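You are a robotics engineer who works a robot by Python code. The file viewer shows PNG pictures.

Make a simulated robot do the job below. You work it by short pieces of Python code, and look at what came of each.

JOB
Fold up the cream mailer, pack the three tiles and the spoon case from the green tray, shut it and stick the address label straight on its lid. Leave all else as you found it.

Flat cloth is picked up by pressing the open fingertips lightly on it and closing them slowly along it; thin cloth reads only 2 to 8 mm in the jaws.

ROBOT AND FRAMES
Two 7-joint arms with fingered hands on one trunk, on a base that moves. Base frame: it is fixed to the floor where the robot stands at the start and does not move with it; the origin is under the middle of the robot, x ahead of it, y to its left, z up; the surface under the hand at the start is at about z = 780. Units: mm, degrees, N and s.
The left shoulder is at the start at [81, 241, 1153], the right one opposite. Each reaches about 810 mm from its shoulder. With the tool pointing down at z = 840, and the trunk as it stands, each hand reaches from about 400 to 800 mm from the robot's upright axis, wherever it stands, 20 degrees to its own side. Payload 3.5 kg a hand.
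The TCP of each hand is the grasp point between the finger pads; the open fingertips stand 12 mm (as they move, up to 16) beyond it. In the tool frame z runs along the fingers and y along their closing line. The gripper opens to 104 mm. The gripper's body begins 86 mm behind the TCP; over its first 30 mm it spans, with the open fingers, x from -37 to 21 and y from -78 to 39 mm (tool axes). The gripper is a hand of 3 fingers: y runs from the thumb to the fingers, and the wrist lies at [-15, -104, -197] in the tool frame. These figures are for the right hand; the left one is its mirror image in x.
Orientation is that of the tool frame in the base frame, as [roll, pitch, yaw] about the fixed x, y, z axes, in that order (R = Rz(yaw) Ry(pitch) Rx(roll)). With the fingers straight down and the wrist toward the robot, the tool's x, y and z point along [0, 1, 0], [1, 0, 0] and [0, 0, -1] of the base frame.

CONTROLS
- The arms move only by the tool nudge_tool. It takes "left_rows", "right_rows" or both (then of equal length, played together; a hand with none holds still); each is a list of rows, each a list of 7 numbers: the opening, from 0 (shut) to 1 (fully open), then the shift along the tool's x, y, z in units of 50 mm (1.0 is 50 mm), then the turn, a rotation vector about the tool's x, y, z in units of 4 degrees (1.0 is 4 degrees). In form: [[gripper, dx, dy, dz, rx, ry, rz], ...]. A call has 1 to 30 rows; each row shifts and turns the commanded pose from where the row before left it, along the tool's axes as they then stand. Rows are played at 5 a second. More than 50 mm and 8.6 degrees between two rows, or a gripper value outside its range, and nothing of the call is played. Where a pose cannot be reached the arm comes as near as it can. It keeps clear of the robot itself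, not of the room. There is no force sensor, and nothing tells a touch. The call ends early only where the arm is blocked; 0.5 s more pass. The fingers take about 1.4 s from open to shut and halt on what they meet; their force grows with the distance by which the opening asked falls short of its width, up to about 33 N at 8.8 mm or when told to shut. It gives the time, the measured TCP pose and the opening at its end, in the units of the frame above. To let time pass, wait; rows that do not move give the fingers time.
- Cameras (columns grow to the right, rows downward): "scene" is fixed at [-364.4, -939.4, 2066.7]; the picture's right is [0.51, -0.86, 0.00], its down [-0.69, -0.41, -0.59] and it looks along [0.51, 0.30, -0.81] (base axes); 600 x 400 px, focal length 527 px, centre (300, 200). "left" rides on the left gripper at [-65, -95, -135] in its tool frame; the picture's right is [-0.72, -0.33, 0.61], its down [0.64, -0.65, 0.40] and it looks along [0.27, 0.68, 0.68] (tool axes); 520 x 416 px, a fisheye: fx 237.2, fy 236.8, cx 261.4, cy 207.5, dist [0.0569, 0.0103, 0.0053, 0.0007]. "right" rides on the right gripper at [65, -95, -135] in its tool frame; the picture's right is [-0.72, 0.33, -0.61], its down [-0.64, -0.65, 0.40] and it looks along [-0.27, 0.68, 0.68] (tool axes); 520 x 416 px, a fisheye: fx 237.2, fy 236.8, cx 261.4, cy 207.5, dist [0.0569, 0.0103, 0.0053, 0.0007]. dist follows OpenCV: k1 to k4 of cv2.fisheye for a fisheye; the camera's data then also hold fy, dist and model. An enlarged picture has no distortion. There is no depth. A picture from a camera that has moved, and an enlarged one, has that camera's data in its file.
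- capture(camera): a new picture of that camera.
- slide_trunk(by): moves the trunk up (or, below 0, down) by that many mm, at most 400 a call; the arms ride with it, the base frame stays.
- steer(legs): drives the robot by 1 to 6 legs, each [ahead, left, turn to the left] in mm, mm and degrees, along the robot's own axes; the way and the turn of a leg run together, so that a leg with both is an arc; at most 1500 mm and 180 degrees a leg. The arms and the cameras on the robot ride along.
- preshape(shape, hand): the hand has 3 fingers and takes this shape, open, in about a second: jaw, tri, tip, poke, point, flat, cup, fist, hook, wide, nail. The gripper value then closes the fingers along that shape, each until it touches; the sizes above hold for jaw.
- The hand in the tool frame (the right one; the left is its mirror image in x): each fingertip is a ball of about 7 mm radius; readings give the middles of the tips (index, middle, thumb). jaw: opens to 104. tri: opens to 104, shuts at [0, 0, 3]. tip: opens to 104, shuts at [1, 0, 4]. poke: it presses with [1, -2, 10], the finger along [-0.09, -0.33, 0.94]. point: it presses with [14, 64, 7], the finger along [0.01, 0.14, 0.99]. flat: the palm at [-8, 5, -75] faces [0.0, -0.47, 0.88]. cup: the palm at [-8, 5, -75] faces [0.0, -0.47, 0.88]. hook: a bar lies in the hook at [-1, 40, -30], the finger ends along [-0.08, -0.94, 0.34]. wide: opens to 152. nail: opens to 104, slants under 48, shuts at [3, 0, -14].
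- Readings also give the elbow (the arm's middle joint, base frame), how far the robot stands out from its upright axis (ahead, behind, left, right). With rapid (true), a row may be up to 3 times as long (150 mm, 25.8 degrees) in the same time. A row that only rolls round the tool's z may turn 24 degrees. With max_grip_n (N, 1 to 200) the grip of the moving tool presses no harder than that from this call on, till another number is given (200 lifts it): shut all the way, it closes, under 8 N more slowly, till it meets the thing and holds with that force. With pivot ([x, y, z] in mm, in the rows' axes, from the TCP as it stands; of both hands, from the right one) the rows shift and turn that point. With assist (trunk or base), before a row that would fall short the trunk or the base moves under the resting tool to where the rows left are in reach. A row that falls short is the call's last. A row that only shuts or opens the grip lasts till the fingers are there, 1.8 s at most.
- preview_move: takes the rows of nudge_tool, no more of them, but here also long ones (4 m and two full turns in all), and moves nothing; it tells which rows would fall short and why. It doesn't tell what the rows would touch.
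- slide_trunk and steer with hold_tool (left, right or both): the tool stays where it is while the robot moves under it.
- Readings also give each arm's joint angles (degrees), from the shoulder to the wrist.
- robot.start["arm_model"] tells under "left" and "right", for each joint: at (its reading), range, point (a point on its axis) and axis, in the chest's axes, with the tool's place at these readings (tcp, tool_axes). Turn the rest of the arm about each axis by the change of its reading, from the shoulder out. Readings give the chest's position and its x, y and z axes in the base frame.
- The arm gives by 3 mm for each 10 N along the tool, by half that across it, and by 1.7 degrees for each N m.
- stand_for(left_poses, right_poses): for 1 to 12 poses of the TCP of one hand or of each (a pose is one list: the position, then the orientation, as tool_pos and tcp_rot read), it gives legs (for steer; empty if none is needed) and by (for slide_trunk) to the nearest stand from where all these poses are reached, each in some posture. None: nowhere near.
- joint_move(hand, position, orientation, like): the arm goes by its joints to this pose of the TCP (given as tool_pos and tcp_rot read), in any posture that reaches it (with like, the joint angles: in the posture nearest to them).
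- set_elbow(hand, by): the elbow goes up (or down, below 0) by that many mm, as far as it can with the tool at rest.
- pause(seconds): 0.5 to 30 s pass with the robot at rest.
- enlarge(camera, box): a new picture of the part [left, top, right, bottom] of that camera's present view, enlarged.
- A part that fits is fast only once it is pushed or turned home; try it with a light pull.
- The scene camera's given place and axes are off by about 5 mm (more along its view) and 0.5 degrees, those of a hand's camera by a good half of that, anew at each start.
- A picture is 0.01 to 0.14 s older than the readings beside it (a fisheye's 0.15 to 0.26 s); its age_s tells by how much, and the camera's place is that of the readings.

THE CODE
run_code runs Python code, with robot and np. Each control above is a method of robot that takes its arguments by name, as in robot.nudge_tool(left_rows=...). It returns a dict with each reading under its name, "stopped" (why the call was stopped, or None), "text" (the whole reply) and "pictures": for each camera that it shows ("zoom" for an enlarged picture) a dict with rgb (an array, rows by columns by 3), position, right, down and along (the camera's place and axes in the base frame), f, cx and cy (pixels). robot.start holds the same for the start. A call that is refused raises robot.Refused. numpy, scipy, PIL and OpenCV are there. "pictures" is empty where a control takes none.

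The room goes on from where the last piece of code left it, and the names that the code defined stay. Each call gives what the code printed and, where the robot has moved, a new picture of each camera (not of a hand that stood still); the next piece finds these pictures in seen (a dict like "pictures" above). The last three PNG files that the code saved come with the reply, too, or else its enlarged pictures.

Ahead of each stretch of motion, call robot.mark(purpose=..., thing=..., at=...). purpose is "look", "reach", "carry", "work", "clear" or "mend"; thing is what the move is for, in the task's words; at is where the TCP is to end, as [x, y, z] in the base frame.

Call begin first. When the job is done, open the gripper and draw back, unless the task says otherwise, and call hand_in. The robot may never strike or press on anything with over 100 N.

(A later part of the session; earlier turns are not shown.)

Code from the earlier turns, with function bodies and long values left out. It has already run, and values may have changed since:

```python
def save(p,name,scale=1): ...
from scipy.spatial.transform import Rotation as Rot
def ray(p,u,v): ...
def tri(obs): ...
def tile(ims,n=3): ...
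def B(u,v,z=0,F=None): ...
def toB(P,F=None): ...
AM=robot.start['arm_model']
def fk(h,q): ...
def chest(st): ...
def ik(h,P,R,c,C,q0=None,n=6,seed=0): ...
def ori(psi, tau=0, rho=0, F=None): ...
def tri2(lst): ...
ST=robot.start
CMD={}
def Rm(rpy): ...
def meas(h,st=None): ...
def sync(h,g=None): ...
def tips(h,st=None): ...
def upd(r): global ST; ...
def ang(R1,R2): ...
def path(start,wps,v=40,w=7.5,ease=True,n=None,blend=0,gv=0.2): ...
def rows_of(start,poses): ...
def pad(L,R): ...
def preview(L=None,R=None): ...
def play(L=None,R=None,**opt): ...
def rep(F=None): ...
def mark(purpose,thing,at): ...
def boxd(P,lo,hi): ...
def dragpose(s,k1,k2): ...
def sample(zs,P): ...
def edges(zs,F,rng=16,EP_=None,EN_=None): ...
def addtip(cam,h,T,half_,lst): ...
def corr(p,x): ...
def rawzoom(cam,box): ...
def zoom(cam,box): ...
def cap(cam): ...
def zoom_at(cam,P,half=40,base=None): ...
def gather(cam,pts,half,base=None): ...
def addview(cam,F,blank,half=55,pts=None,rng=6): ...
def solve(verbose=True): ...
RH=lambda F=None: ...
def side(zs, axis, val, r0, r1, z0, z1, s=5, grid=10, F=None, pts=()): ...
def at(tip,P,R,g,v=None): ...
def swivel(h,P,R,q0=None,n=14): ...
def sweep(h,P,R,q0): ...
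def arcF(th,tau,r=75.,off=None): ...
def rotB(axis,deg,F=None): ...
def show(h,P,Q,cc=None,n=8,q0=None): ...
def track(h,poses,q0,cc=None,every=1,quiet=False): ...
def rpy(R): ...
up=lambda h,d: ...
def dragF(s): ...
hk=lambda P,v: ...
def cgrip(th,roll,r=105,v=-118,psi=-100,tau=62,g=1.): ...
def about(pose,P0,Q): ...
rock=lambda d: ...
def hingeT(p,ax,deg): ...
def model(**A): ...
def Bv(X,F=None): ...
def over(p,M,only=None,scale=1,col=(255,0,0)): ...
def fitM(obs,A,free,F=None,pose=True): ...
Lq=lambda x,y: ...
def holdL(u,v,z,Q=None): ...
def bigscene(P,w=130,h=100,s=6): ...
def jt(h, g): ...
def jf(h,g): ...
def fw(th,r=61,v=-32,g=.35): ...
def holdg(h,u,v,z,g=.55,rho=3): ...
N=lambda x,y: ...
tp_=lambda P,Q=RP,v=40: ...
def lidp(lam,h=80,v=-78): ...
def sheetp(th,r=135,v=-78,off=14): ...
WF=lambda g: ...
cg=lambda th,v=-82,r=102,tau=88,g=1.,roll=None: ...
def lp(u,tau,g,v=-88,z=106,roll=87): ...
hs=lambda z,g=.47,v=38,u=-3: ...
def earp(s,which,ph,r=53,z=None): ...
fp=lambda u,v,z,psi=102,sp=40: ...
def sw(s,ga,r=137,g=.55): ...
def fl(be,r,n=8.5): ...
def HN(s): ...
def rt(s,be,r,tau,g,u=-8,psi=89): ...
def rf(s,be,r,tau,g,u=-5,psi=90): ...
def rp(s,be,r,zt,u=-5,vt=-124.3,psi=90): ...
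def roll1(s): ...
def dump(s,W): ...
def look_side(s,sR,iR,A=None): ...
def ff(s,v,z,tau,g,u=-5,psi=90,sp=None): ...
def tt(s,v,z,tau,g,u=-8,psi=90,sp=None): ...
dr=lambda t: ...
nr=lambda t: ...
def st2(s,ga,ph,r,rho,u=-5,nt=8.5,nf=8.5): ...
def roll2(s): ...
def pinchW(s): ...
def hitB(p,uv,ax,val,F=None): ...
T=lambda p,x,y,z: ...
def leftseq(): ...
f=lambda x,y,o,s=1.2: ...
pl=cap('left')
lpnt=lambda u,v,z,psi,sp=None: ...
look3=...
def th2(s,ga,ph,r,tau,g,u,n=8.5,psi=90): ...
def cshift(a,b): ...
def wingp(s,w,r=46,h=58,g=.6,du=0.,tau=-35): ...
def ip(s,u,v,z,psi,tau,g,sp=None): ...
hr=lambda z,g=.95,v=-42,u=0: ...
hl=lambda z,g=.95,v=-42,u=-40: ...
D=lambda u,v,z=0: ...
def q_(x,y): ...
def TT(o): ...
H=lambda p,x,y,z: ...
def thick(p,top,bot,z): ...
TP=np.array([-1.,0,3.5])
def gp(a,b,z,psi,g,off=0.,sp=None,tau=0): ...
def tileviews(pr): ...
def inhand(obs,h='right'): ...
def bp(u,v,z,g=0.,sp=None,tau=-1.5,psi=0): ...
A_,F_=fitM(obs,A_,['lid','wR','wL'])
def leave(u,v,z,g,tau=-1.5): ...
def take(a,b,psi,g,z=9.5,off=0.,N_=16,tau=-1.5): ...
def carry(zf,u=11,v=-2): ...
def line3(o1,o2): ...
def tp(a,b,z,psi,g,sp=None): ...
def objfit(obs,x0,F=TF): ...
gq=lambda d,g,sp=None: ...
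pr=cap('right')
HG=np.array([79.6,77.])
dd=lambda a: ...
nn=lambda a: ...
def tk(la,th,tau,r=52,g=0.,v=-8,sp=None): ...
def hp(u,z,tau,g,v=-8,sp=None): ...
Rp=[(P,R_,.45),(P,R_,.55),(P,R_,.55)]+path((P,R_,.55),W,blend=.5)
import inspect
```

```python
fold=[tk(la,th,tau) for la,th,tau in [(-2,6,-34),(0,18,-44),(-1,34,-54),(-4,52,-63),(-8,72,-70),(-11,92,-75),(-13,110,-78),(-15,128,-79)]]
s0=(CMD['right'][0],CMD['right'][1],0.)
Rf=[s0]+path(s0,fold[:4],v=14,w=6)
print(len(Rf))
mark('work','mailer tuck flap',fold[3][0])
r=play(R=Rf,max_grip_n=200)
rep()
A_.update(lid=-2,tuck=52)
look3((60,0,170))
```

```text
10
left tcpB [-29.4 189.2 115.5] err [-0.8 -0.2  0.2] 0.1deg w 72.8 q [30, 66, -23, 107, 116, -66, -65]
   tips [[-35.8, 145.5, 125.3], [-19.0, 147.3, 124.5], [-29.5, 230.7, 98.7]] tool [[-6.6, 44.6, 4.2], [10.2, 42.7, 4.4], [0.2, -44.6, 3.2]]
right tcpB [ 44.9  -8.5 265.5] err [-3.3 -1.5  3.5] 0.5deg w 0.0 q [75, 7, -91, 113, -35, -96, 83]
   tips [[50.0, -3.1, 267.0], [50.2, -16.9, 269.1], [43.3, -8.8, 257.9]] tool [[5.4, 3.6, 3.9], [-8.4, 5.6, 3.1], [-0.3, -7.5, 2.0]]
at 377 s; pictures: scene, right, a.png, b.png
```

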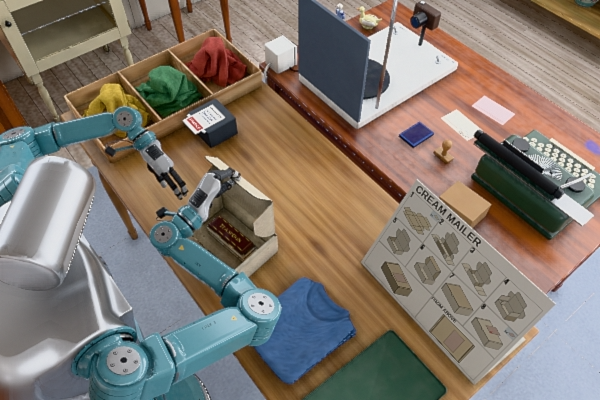

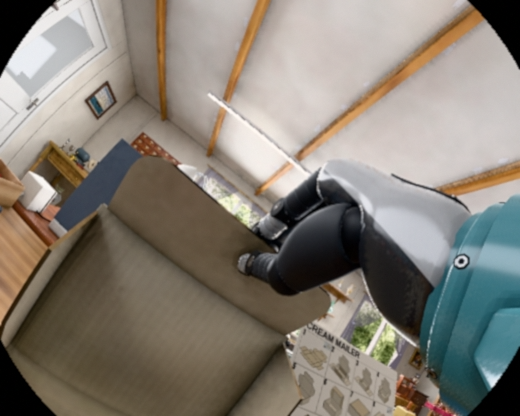

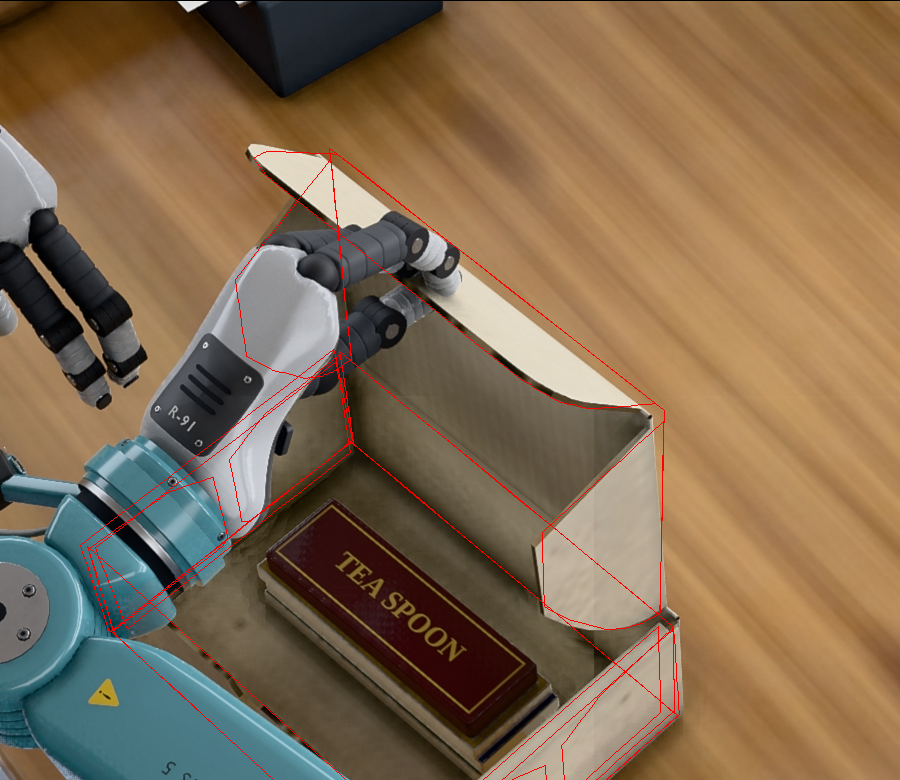

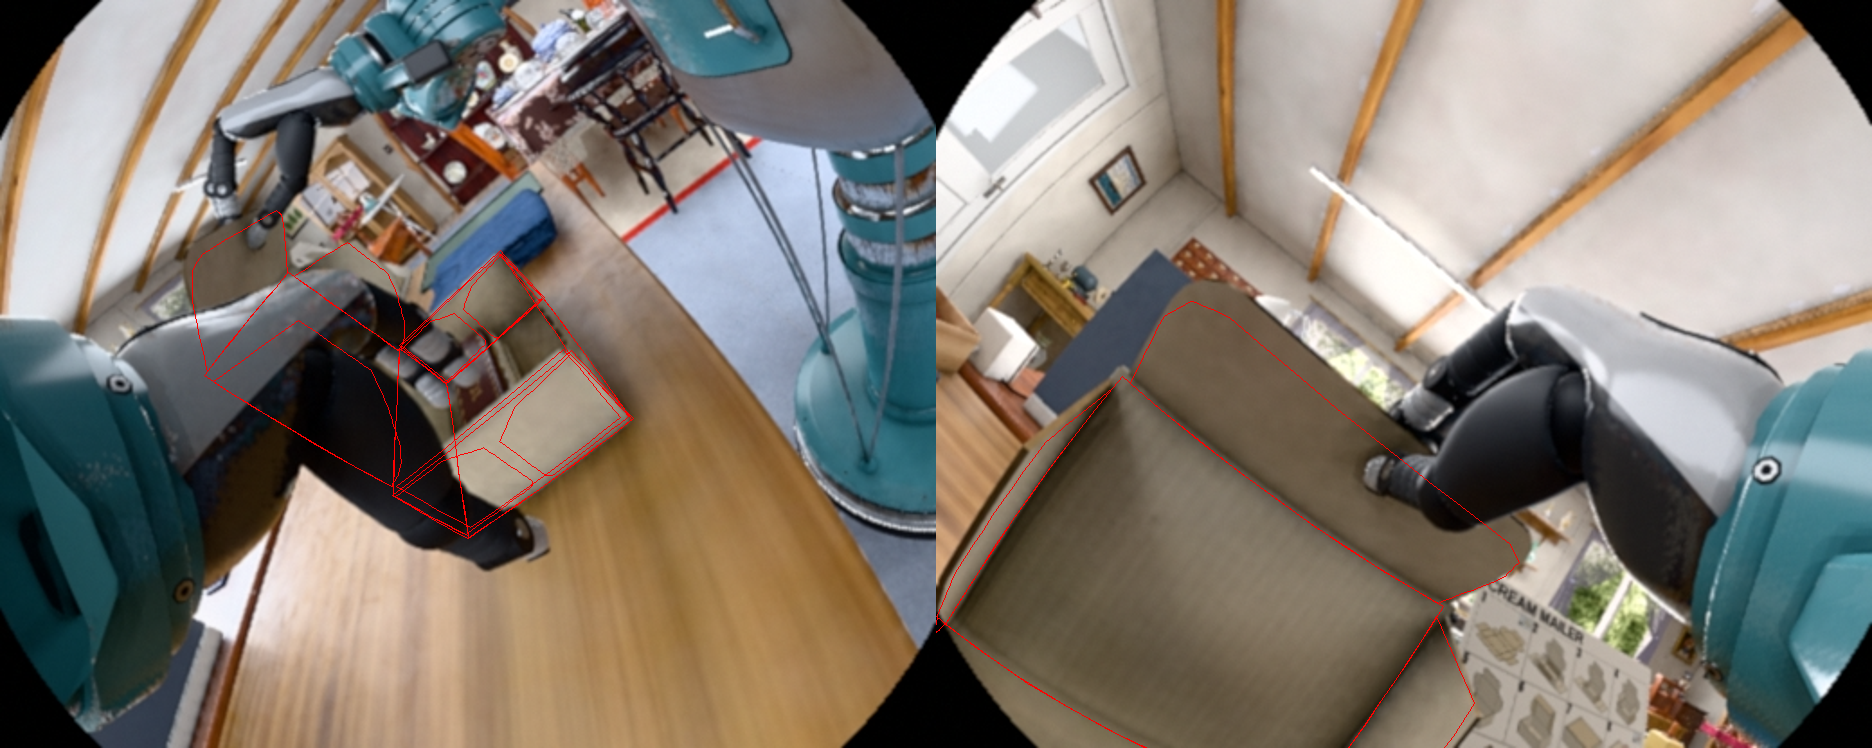

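```python
off=D(2,0,-2.5)
f2=[(p[0]+off,p[1],p[2]) for p in fold[4:]]
Rf=path(tuple(CMD['right']),f2[:3],v=14,w=6)
print(len(Rf))
mark('work','mailer tuck flap',f2[2][0])
r=play(R=Rf)
rep()
A_.update(lid=-9,tuck=106)
look3((60,0,150))
```

```text
6
left tcpB [-29.4 189.5 115.6] err [-0.8  0.1  0.3] 0.1deg w 72.8 q [30, 66, -23, 107, 116, -66, -65]
   tips [[-35.8, 145.8, 125.4], [-19.0, 147.6, 124.6], [-29.4, 231.0, 98.8]] tool [[-6.6, 44.6, 4.2], [10.2, 42.7, 4.4], [0.2, -44.6, 3.2]]
right tcpB [ 58.5  -6.9 220.7] err [-1.6  0.1  6.6] 1.2deg w 0.0 q [71, 5, -103, 98, -57, -95, 99]
   tips [[62.0, -0.9, 223.3], [60.5, -19.7, 224.4], [58.4, -7.0, 211.5]] tool [[6.0, 3.2, 2.9], [-12.8, 4.0, 1.3], [-0.1, -9.1, 1.6]]
at 379 s; pictures: scene, right, a.png, b.png
```

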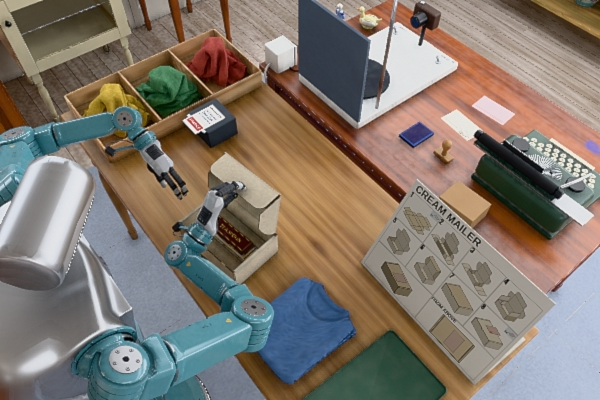

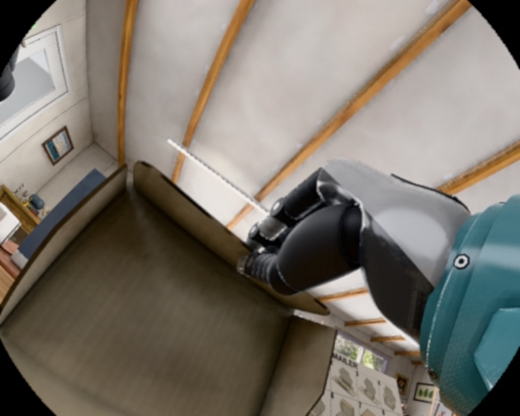

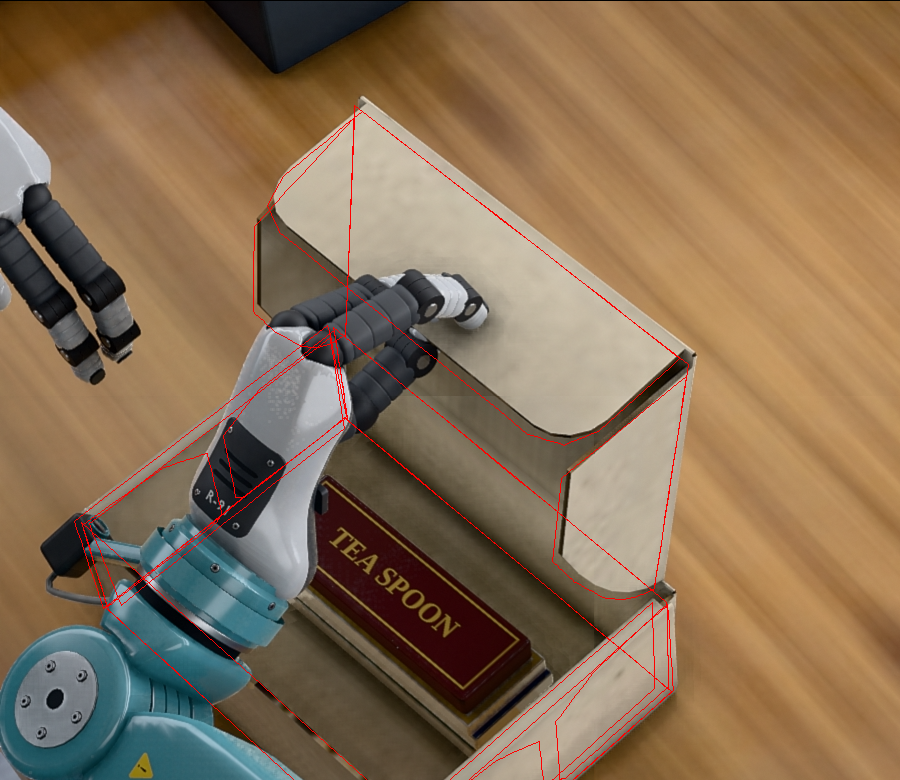

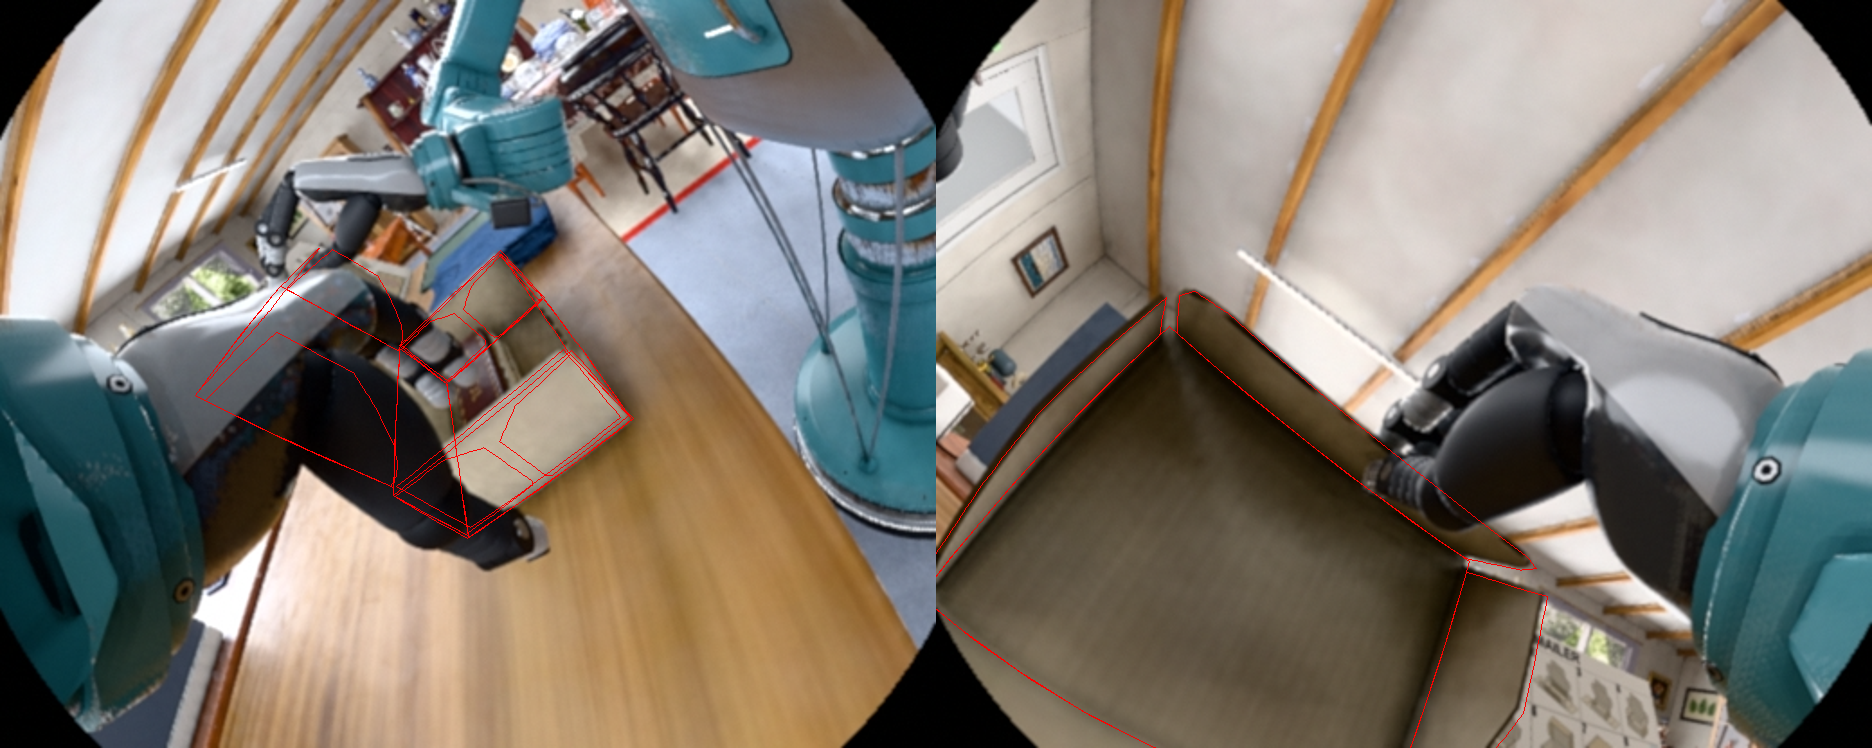

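```python
p=fold[7]; tgt=(p[0]+D(1,0,-5),p[1],0.)
Rf=path(tuple(CMD['right']),[tgt],v=7,w=6)
print(len(Rf),toB(tgt[0]))
mark('work','mailer tuck flap',tgt[0])
r=play(R=Rf)
rep()
A_.update(lid=-12,tuck=124)
look3((60,0,150))
```

```text
5 [ 67.8620902   -7.         196.27276092]
left tcpB [-30.9 190.6 116.3] err [-2.3  1.2  1. ] 0.1deg w 72.8 q [30, 66, -23, 107, 116, -66, -65]
   tips [[-37.2, 146.9, 126.1], [-20.5, 148.7, 125.3], [-30.9, 232.1, 99.5]] tool [[-6.6, 44.6, 4.2], [10.2, 42.7, 4.4], [0.2, -44.6, 3.2]]
right tcpB [ 65.4  -7.8 209. ] err [-2.5 -0.8 12.7] 2.2deg w 0.0 q [70, 4, -104, 92, -59, -95, 103]
   tips [[70.2, -2.0, 213.6], [70.2, -15.2, 215.9], [66.7, -7.4, 201.9]] tool [[5.8, 5.2, 4.0], [-7.3, 7.7, 3.7], [0.3, -6.8, 2.4]]
at 380 s; pictures: scene, right, a.png, b.png
```

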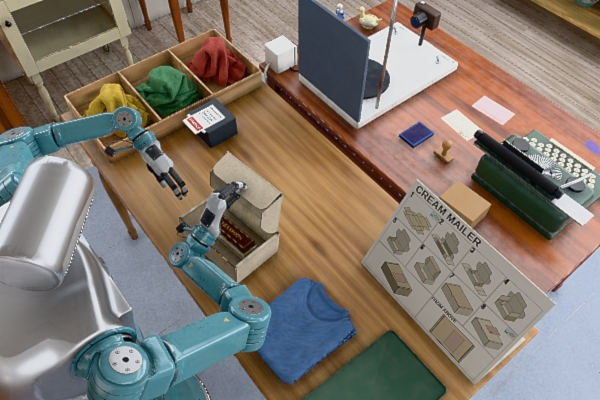

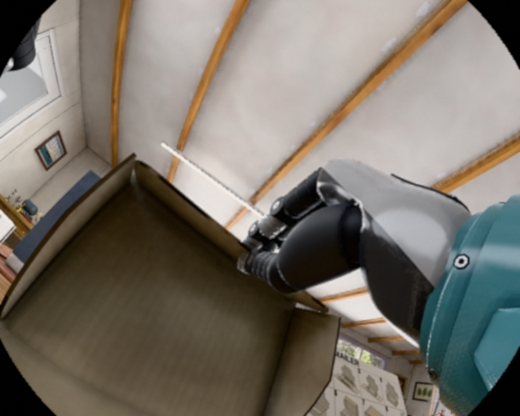

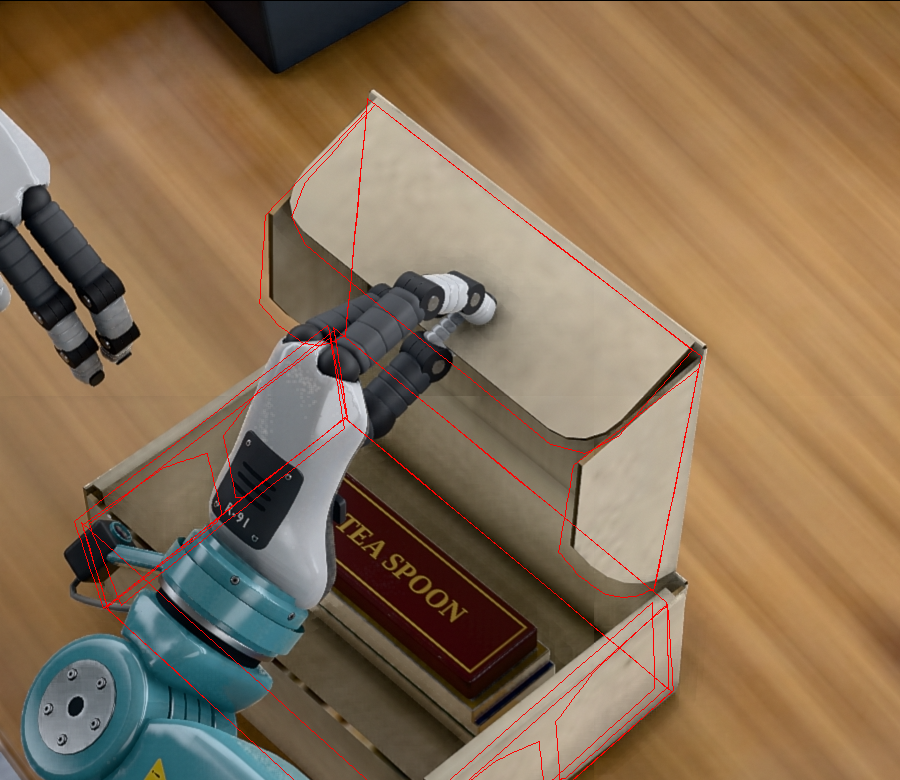

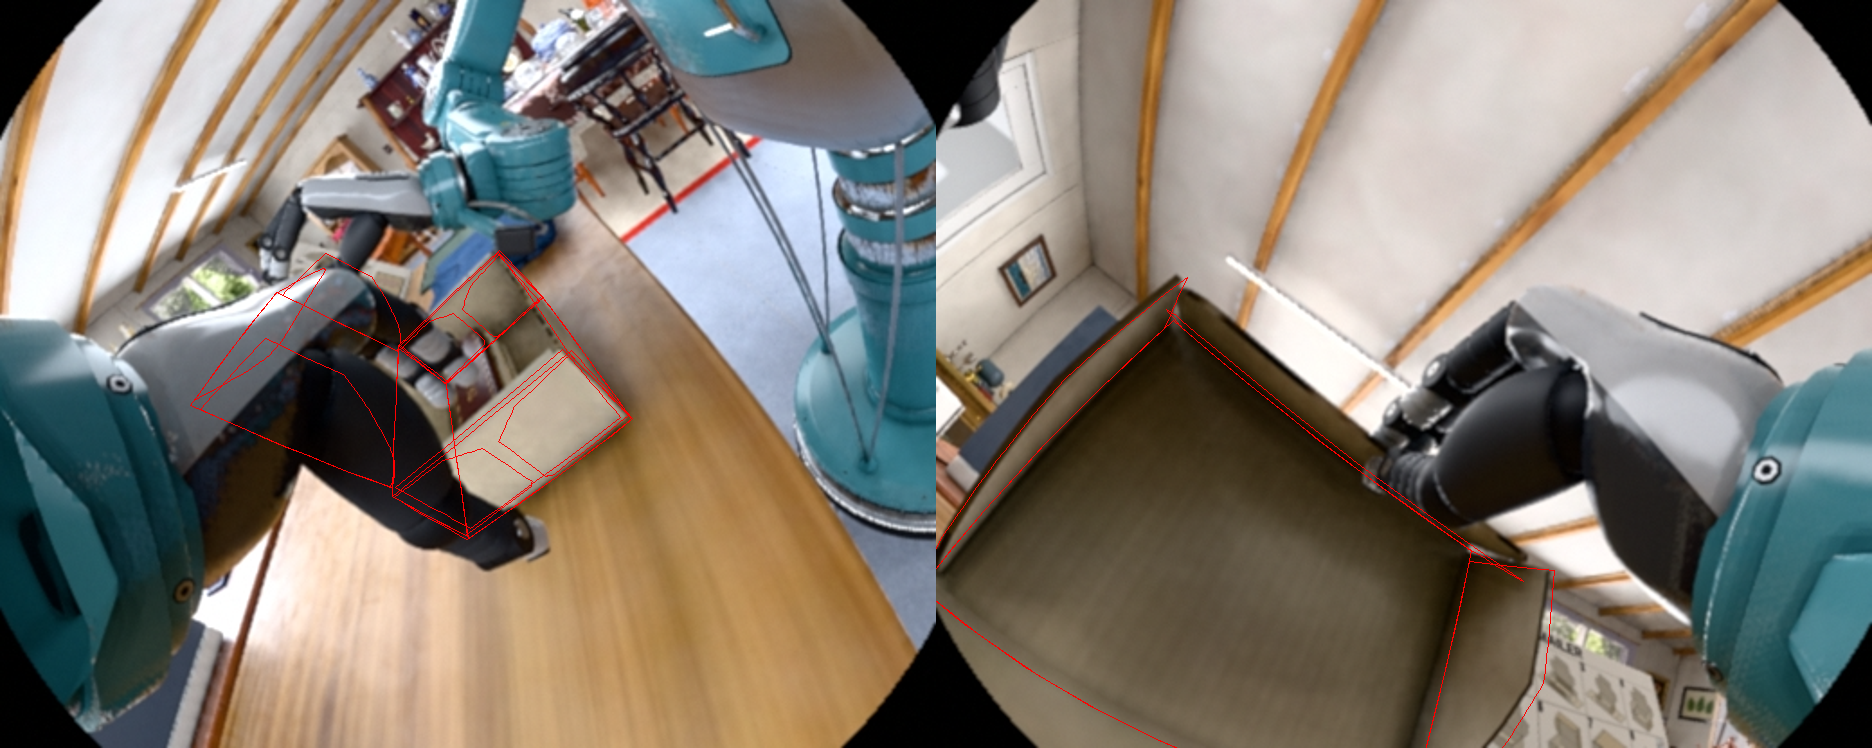

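```python
def TH(u,z,tau,g,v=-8,sp=None):   # pose by thumb tip
    return at(jt('right',g),B(u,v,z),ori(0,tau),g,sp)
def FG(u,z,tau,g,v=-8,sp=None):   # pose by finger tips
    return at(jf('right',g),B(u,v,z),ori(0,tau),g,sp)
p82=tk(-9,84,-72); p82=(p82[0]+D(2,0,-2.5),p82[1],0.)
R1=path(tuple(CMD['right']),[f2[2]+(8,),f2[1]+(12,),p82+(12,)],w=6)
print(toB(p82[0]))
o1=(p82[0],p82[1],.3)
R2=[o1]+path(o1,[TH(24,212,-68,.55,sp=15),TH(10,208,-58,.8,sp=20)],gv=.15)
for p in R1+R2: print(toB(p[0]).round(0),round(p[2],2),toB(p[0]+p[1]@jt('right',p[2])).round(0),toB(p[0]+p[1]@jf('right',p[2])).round(0))
pv=preview(R=R1+R2)
if 'every row' in pv['text']:
    mark('clear','mailer tuck flap',R2[-1][0])
    r=play(R=R1+R2)
    rep()
    A_.update(lid=-6,tuck=78)
    look3((30,0,120))
```

```text
[ 51.35189452  -7.         236.20571257]
[ 66.  -7. 199.] 0.0 [ 68.  -7. 191.] [ 72.  -9. 206.]
[ 64.  -7. 205.] 0.0 [ 65.  -7. 197.] [ 69.  -9. 212.]
[ 61.  -7. 212.] 0.0 [ 62.  -7. 204.] [ 66.  -9. 219.]
[ 57.  -7. 223.] 0.0 [ 59.  -7. 214.] [ 63.  -9. 229.]
[ 54.  -7. 232.] 0.0 [ 55.  -7. 223.] [ 60. -10. 238.]
[ 51.  -7. 236.] 0.0 [ 52.  -7. 228.] [ 57. -10. 242.]
[ 51.  -7. 236.] 0.3 [ 47.  -7. 213.] [ 62. -10. 257.]
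[ 47.  -7. 239.] 0.36 [ 41.  -7. 213.] [ 59. -10. 262.]
[ 40.  -8. 244.] 0.48 [ 31.  -8. 212.] [ 55. -10. 272.]
[ 35.  -8. 248.] 0.62 [ 20.  -8. 211.] [ 55. -11. 282.]
[ 34.  -8. 250.] 0.74 [ 14.  -8. 209.] [ 60. -11. 287.]
[ 34.  -8. 251.] 0.8 [ 10.  -8. 208.] [ 63. -10. 290.]
preview: every row is in reach
right fingertips at the last pose, as now bent (base frame): [[259.0, -382.0, 1035.0], [256.0, -395.0, 1037.0], [250.0, -385.0, 1026.0]]
left tcpB [-27.9 189.7 116.1] err [0.7 0.3 0.8] 0.1deg w 72.8 q [30, 66, -23, 107, 116, -66, -65]
   tips [[-34.3, 145.9, 125.9], [-17.5, 147.8, 125.1], [-27.9, 231.1, 99.3]] tool [[-6.6, 44.6, 4.2], [10.2, 42.7, 4.4], [0.2, -44.6, 3.2]]
right tcpB [ 33.8  -7.6 250.8] err [-0.2  0.4 -0.2] 0.1deg w 80.9 q [74, 6, -90, 116, -31, -99, 81]
   tips [[63.0, -1.6, 289.7], [62.9, -18.6, 289.0], [10.4, -8.3, 208.2]] tool [[5.9, 48.4, 4.2], [-11.1, 47.8, 4.5], [-0.6, -48.6, 2.6]]
at 384 s; pictures: scene, right, a.png, b.png
```

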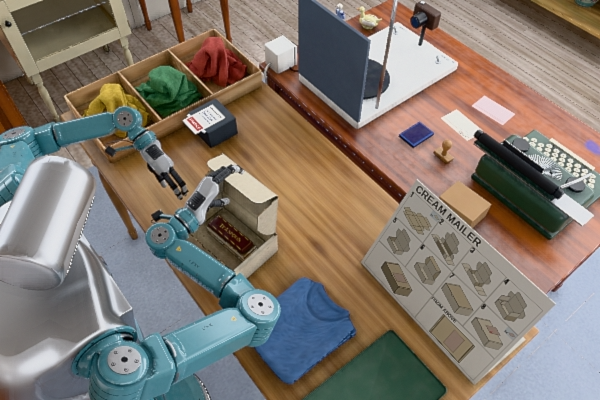

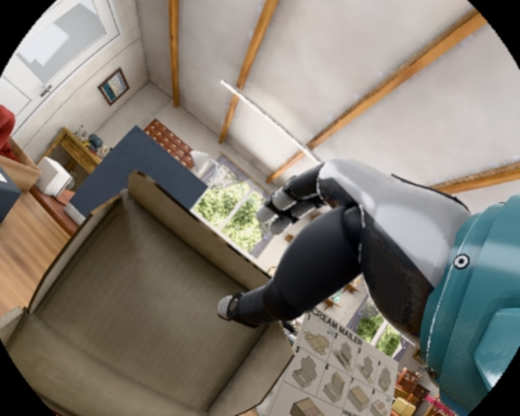

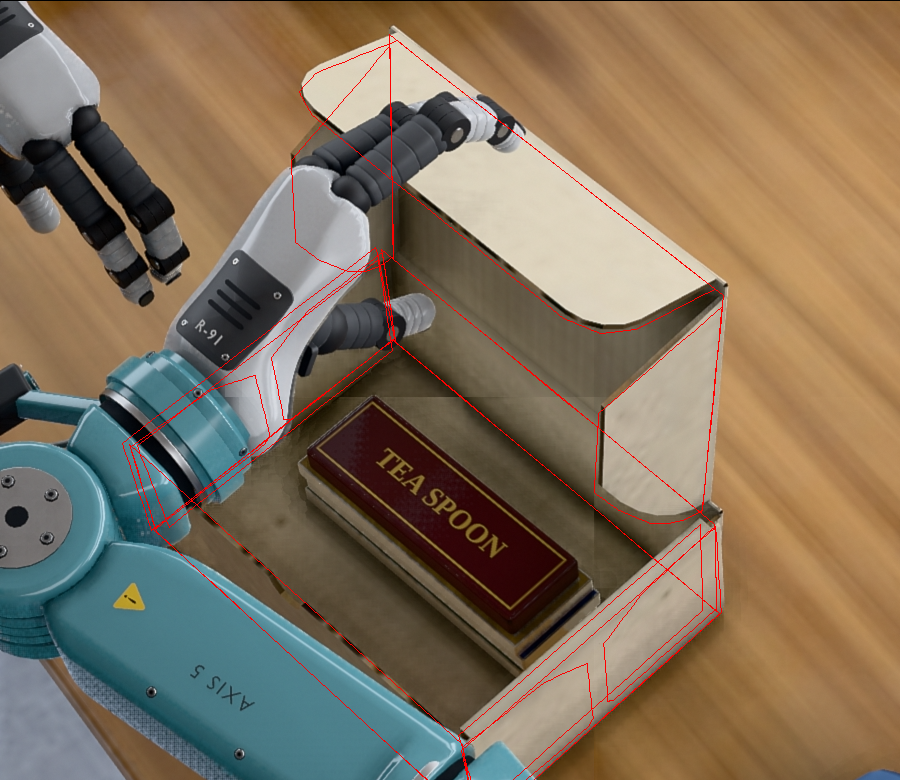

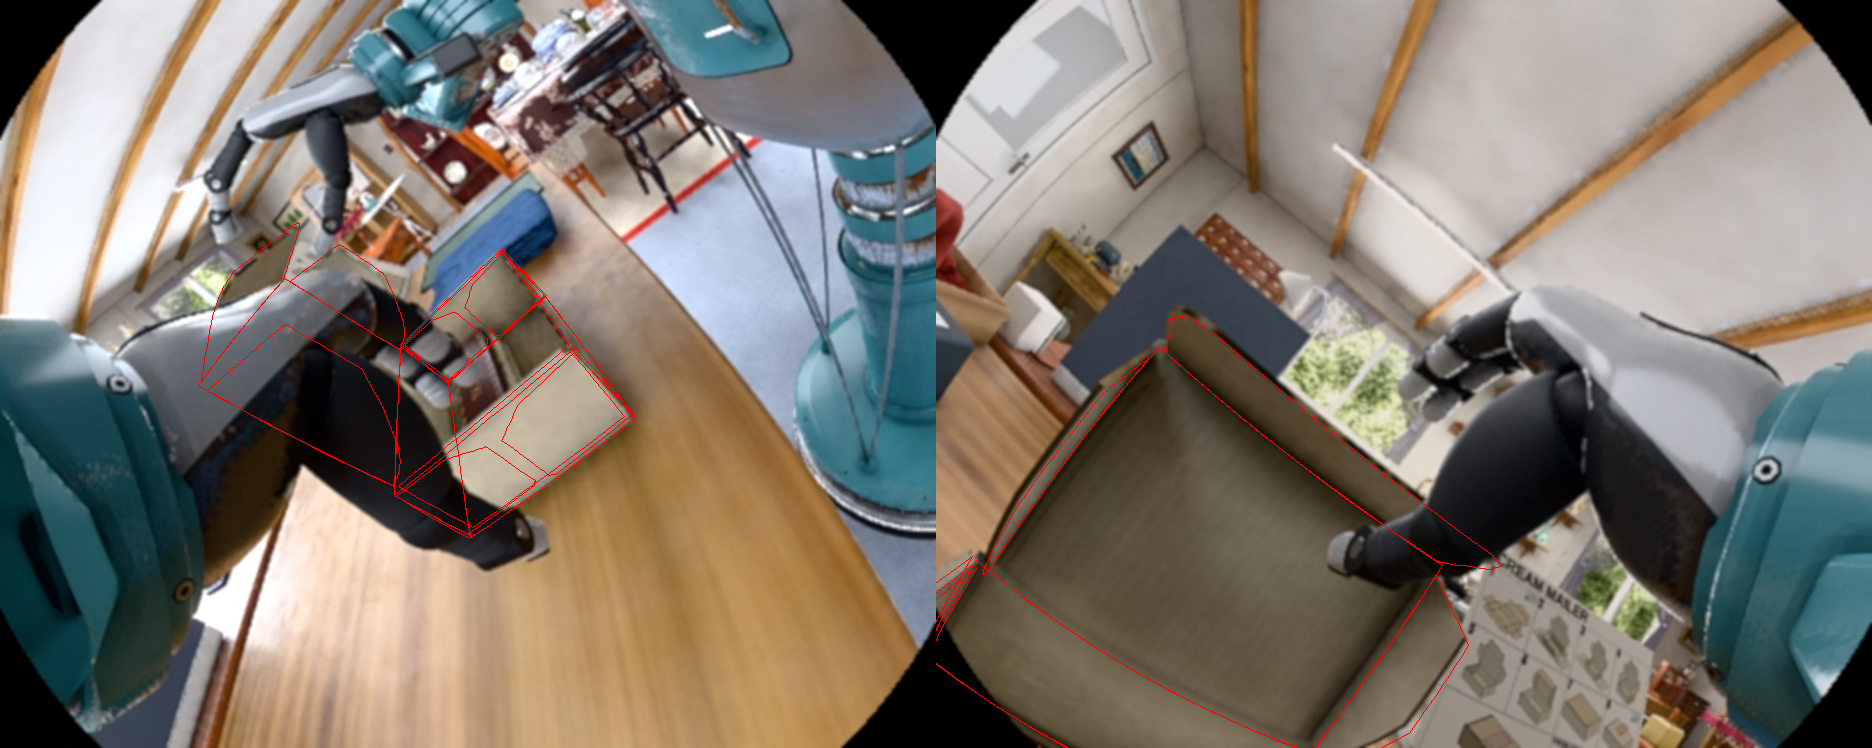

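```python
def lidF(la,s,c=8.5): return HG+(149-s)*dd(la)+c*nn(la)
def tuckT(la,th,r,c=8.5): return HG+149*dd(la)+r*dd(la+th)+c*nn(la+th)
def hook(la,s,tau,g,c=8.5,sp=None): 
    F_=lidF(la,s,c); return FG(F_[0],F_[1],tau,g,sp=sp)
def both(la,th,r,s,sp=None):
    F_=lidF(la,s);T_=tuckT(la,th,r);d=F_-T_;tau=-np.degrees(np.arctan2(d[1],d[0]));g=(np.linalg.norm(d)-15.5)/102.5
    return FG(F_[0],F_[1],tau,g,sp=sp)
W1=[FG(98,262,-34,.95,sp=30),FG(114,234,-17,.95,sp=26),hook(-8,20,-8,.92,c=13,sp=22),hook(0,20,-7,.9,sp=18),hook(10,20,-6,.9,sp=22),hook(20,20,-5,.9,sp=22),hook(30,19,-4,.88,sp=22),hook(38,18,-3,.8,sp=18),hook(43,18,-4,.58,sp=14),
    both(46,84,42,19,sp=12),both(50,98,41,24,sp=10),both(54,108,40,30,sp=10)]
W2=[both(58,109,38,36,sp=10),both(62,109,36,40,sp=10),both(66,108,34,42,sp=10),both(69,106,32,42,sp=10)]
RA=path(tuple(CMD['right']),W1,w=7,gv=.11,blend=.5)
RB=path(W1[-1][:3],W2,w=7,gv=.11)
for p in RA+RB: print(toB(p[0]).round(0),round(p[2],2),Rot.from_matrix(ori(0,0).T@p[1]).as_rotvec(degrees=True).round(0)[0],toB(p[0]+p[1]@jt('right',p[2])).round(0),toB(p[0]+p[1]@jf('right',p[2])).round(0))
pv=preview(R=RA+RB)
track('right',RA+RB,ST['right_joint angles'],every=3)
print(AM['right']['range'])
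```

```text
[ 36.  -8. 249.] 0.82 -55.0 [  9.  -8. 206.] [ 67. -10. 287.]
[ 40.  -7. 245.] 0.85 -49.0 [  7.  -7. 204.] [ 76. -10. 281.]
[ 44.  -6. 240.] 0.9 -42.0 [  6.  -6. 202.] [ 86.  -9. 273.]
[ 48.  -6. 235.] 0.94 -36.0 [  4.  -6. 200.] [ 96.  -8. 264.]
[ 53.  -5. 230.] 0.95 -29.0 [  4.  -5. 201.] [103.  -8. 254.]
[ 57.  -5. 225.] 0.95 -22.0 [  5.  -5. 202.] [110.  -8. 242.]
[ 58.  -6. 216.] 0.94 -15.0 [  4.  -6. 199.] [113.  -8. 227.]
[ 54.  -6. 202.] 0.92 -8.0 [ -0.  -6. 192.] [109.  -8. 206.]
[ 39.  -5. 202.] 0.9 -7.0 [-15.  -5. 193.] [ 93.  -8. 205.]
[ 19.  -6. 203.] 0.9 -6.0 [-35.  -6. 195.] [ 72.  -8. 206.]
[ -3.  -6. 201.] 0.9 -5.0 [-56.  -6. 194.] [ 51.  -8. 203.]
[-23.  -6. 196.] 0.89 -4.0 [-77.  -6. 190.] [ 30.  -8. 196.]
[-39.  -5. 189.] 0.82 -3.0 [-89.  -5. 183.] [ 10.  -8. 187.]
[-42.  -5. 184.] 0.71 -3.0 [-86.  -6. 179.] [  2.  -8. 183.]
[-41.  -5. 180.] 0.6 -4.0 [-80.  -5. 175.] [ -3.  -8. 179.]
[-39.  -5. 175.] 0.49 -9.0 [-71.  -5. 167.] [ -6.  -8. 176.]
[-37.  -6. 167.] 0.42 -15.0 [-65.  -6. 156.] [ -9.  -8. 171.]
[-38.  -6. 157.] 0.41 -22.0 [-64.  -6. 144.] [-10.  -8. 164.]
[-38.  -6. 149.] 0.4 -25.0 [-63.  -6. 135.] [-11.  -8. 158.]
[-38.  -5. 145.] 0.39 -26.0 [-62.  -5. 130.] [-12.  -8. 154.]
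[-38.  -6. 141.] 0.4 -25.0 [-63.  -5. 126.] [-12.  -8. 150.]
[-39.  -5. 134.] 0.41 -24.0 [-65.  -5. 119.] [-12.  -8. 142.]
[-41.  -5. 125.] 0.42 -23.0 [-67.  -6. 111.] [-13.  -8. 133.]
[-44.  -5. 118.] 0.42 -24.0 [-70.  -5. 104.] [-15.  -8. 127.]
[-45.  -6. 115.] 0.42 -24.0 [-71.  -5. 100.] [-17.  -8. 123.]
preview: every row is in reach
right fingertips at the last pose, as now bent (base frame): [[221.0, -370.0, 913.0], [217.0, -387.0, 913.0], [133.0, -357.0, 874.0]]
0 [74, 7, -88, 116, -27, -98, 80] 0.0 [ 220. -586.  241.]
3 [75, 4, -76, 112, -4, -99, 72] 0.0 [ 224. -572.  251.]
6 [76, 0, -65, 100, 16, -100, 64] 0.0 [ 227. -551.  263.]
9 [75, -2, -63, 103, 22, -108, 64] 0.0 [ 224. -546.  256.]
12 [74, 0, -67, 113, 27, -115, 73] 0.0 [ 222. -554.  250.]
15 [73, 2, -72, 116, 20, -113, 76] 0.0 [ 219. -563.  241.]
18 [71, 5, -87, 121, 0, -109, 83] 0.0 [ 212. -578.  227.]
21 [70, 6, -88, 120, 0, -108, 84] 0.0 [ 208. -581.  220.]
24 [68, 6, -91, 120, -3, -107, 86] 0.0 [ 203. -583.  211.]
[[-66.0, 170.0], [-23.0, 147.0], [-147.0, 147.0], [2.0, 144.0], [-164.0, 164.0], [-115.0, 115.0], [-172.0, 172.0]]
at 384 s; pictures: scene
```

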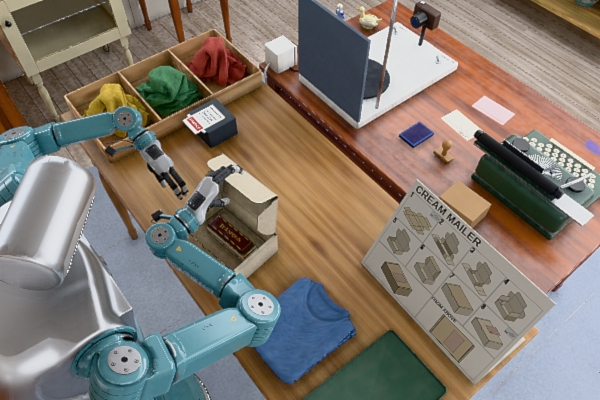

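```python
mark('work','mailer lid',RA[-1][0])
r=play(R=RA)
rep()
A_.update(lid=56,tuck=108)
look3((0,0,90))
```

```text
left tcpB [-29.8 189.4 116.7] err [-1.1 -0.   1.4] 0.2deg w 72.8 q [30, 66, -23, 107, 116, -66, -65]
   tips [[-36.1, 145.6, 126.4], [-19.3, 147.4, 125.7], [-29.9, 230.8, 99.9]] tool [[-6.6, 44.6, 4.2], [10.2, 42.7, 4.4], [0.2, -44.6, 3.2]]
right tcpB [-40.2  -5.2 154.8] err [-2.3  0.3  9.7] 2.6deg w 83.7 q [90, 2, -103, 122, 13, -109, 106]
   tips [[2.3, 0.0, 172.1], [1.7, -16.5, 172.9], [-66.7, -6.5, 134.5]] tool [[5.6, 45.5, 5.4], [-10.9, 45.5, 4.4], [-1.5, -33.0, 5.0]]
at 389 s; pictures: scene, right, a.png, b.png
```

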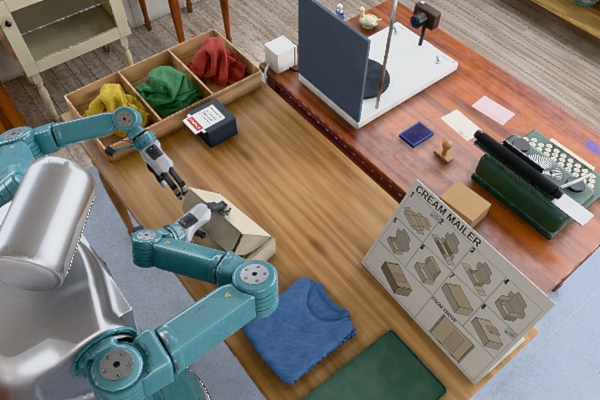

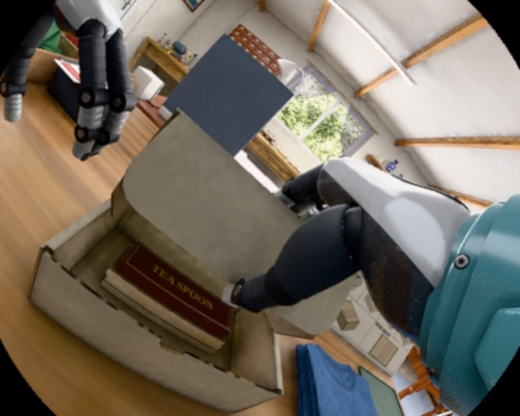

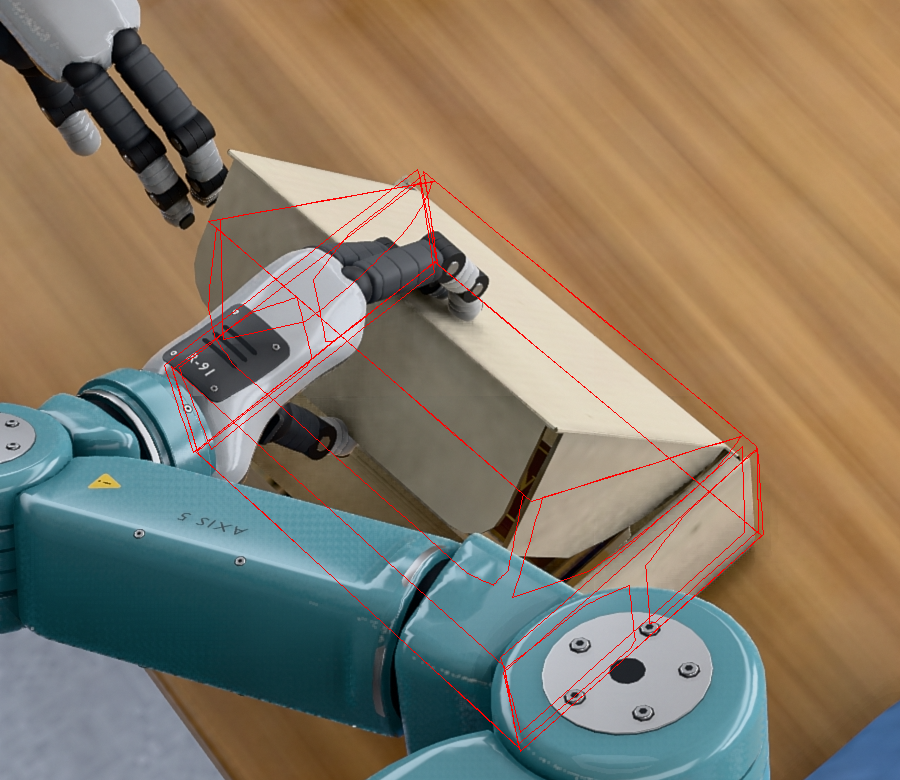

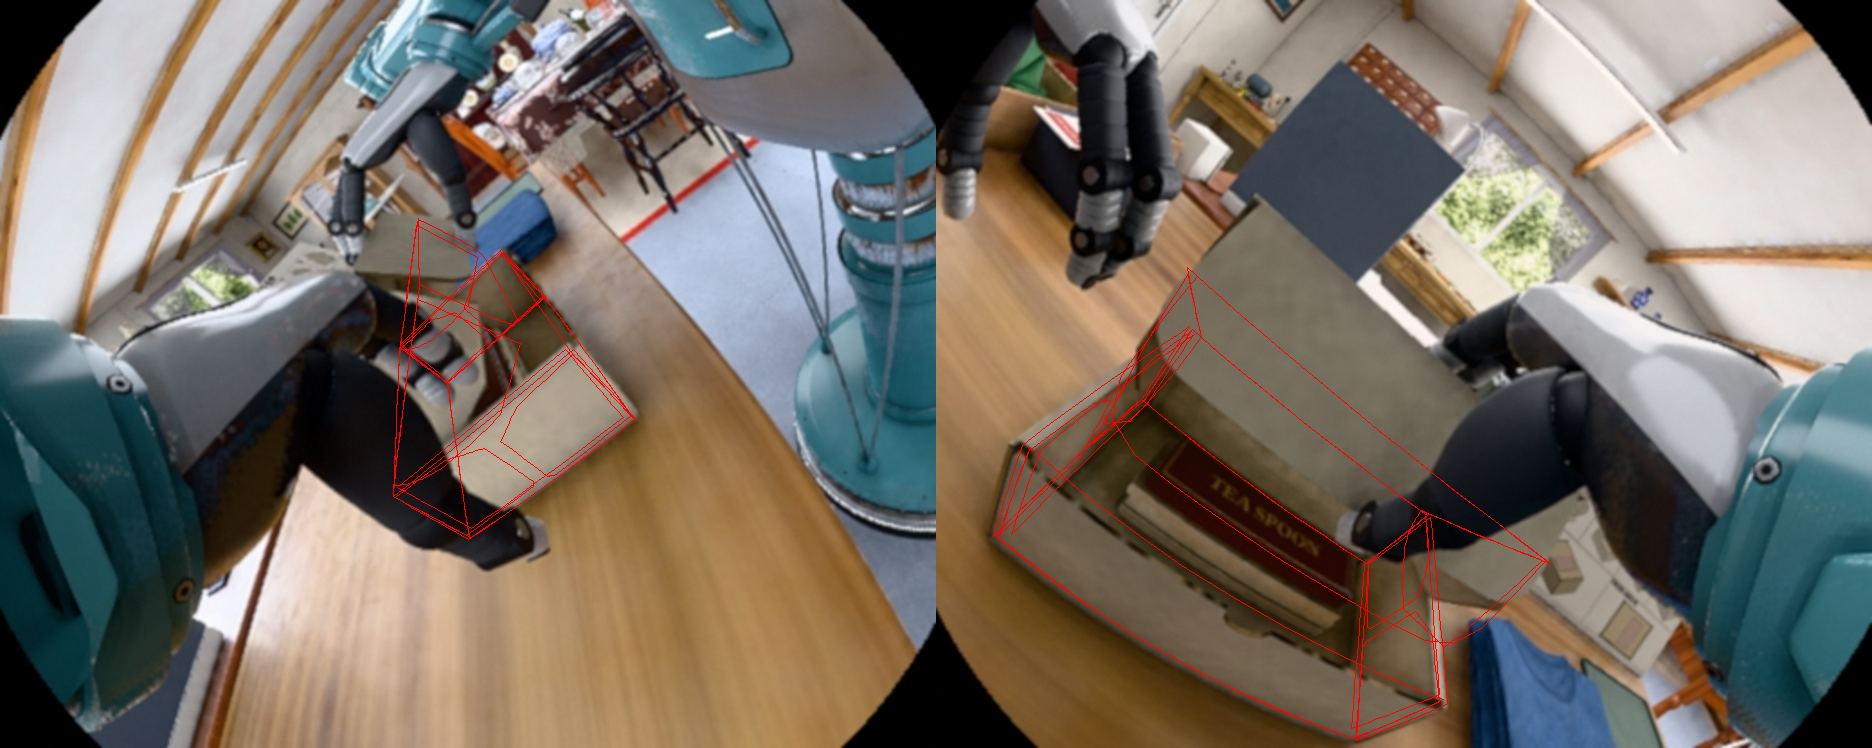

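```python
z1=bigscene(B(30,-90,90),w=70,h=66,s=12)
z2=zoom_at('right',B(20,100,90),half=50,base=pr)
z3=zoom_at('right',B(0,-100,90),half=60,base=pr)
z4=zoom_at('left',B(20,100,80),half=60,base=pl)
save(np.asarray(z1['rgb']),'a.png')
save(tile([np.asarray(z2['rgb']),np.asarray(z3['rgb']),np.asarray(z4['rgb'])],3),'b.png')
print([z['rgb'].shape for z in (z1,z2,z3,z4)])
```

```text
[(792, 840, 3), (520, 520, 3), (520, 520, 3), (520, 520, 3)]
at 389 s; pictures: a.png, b.png
```

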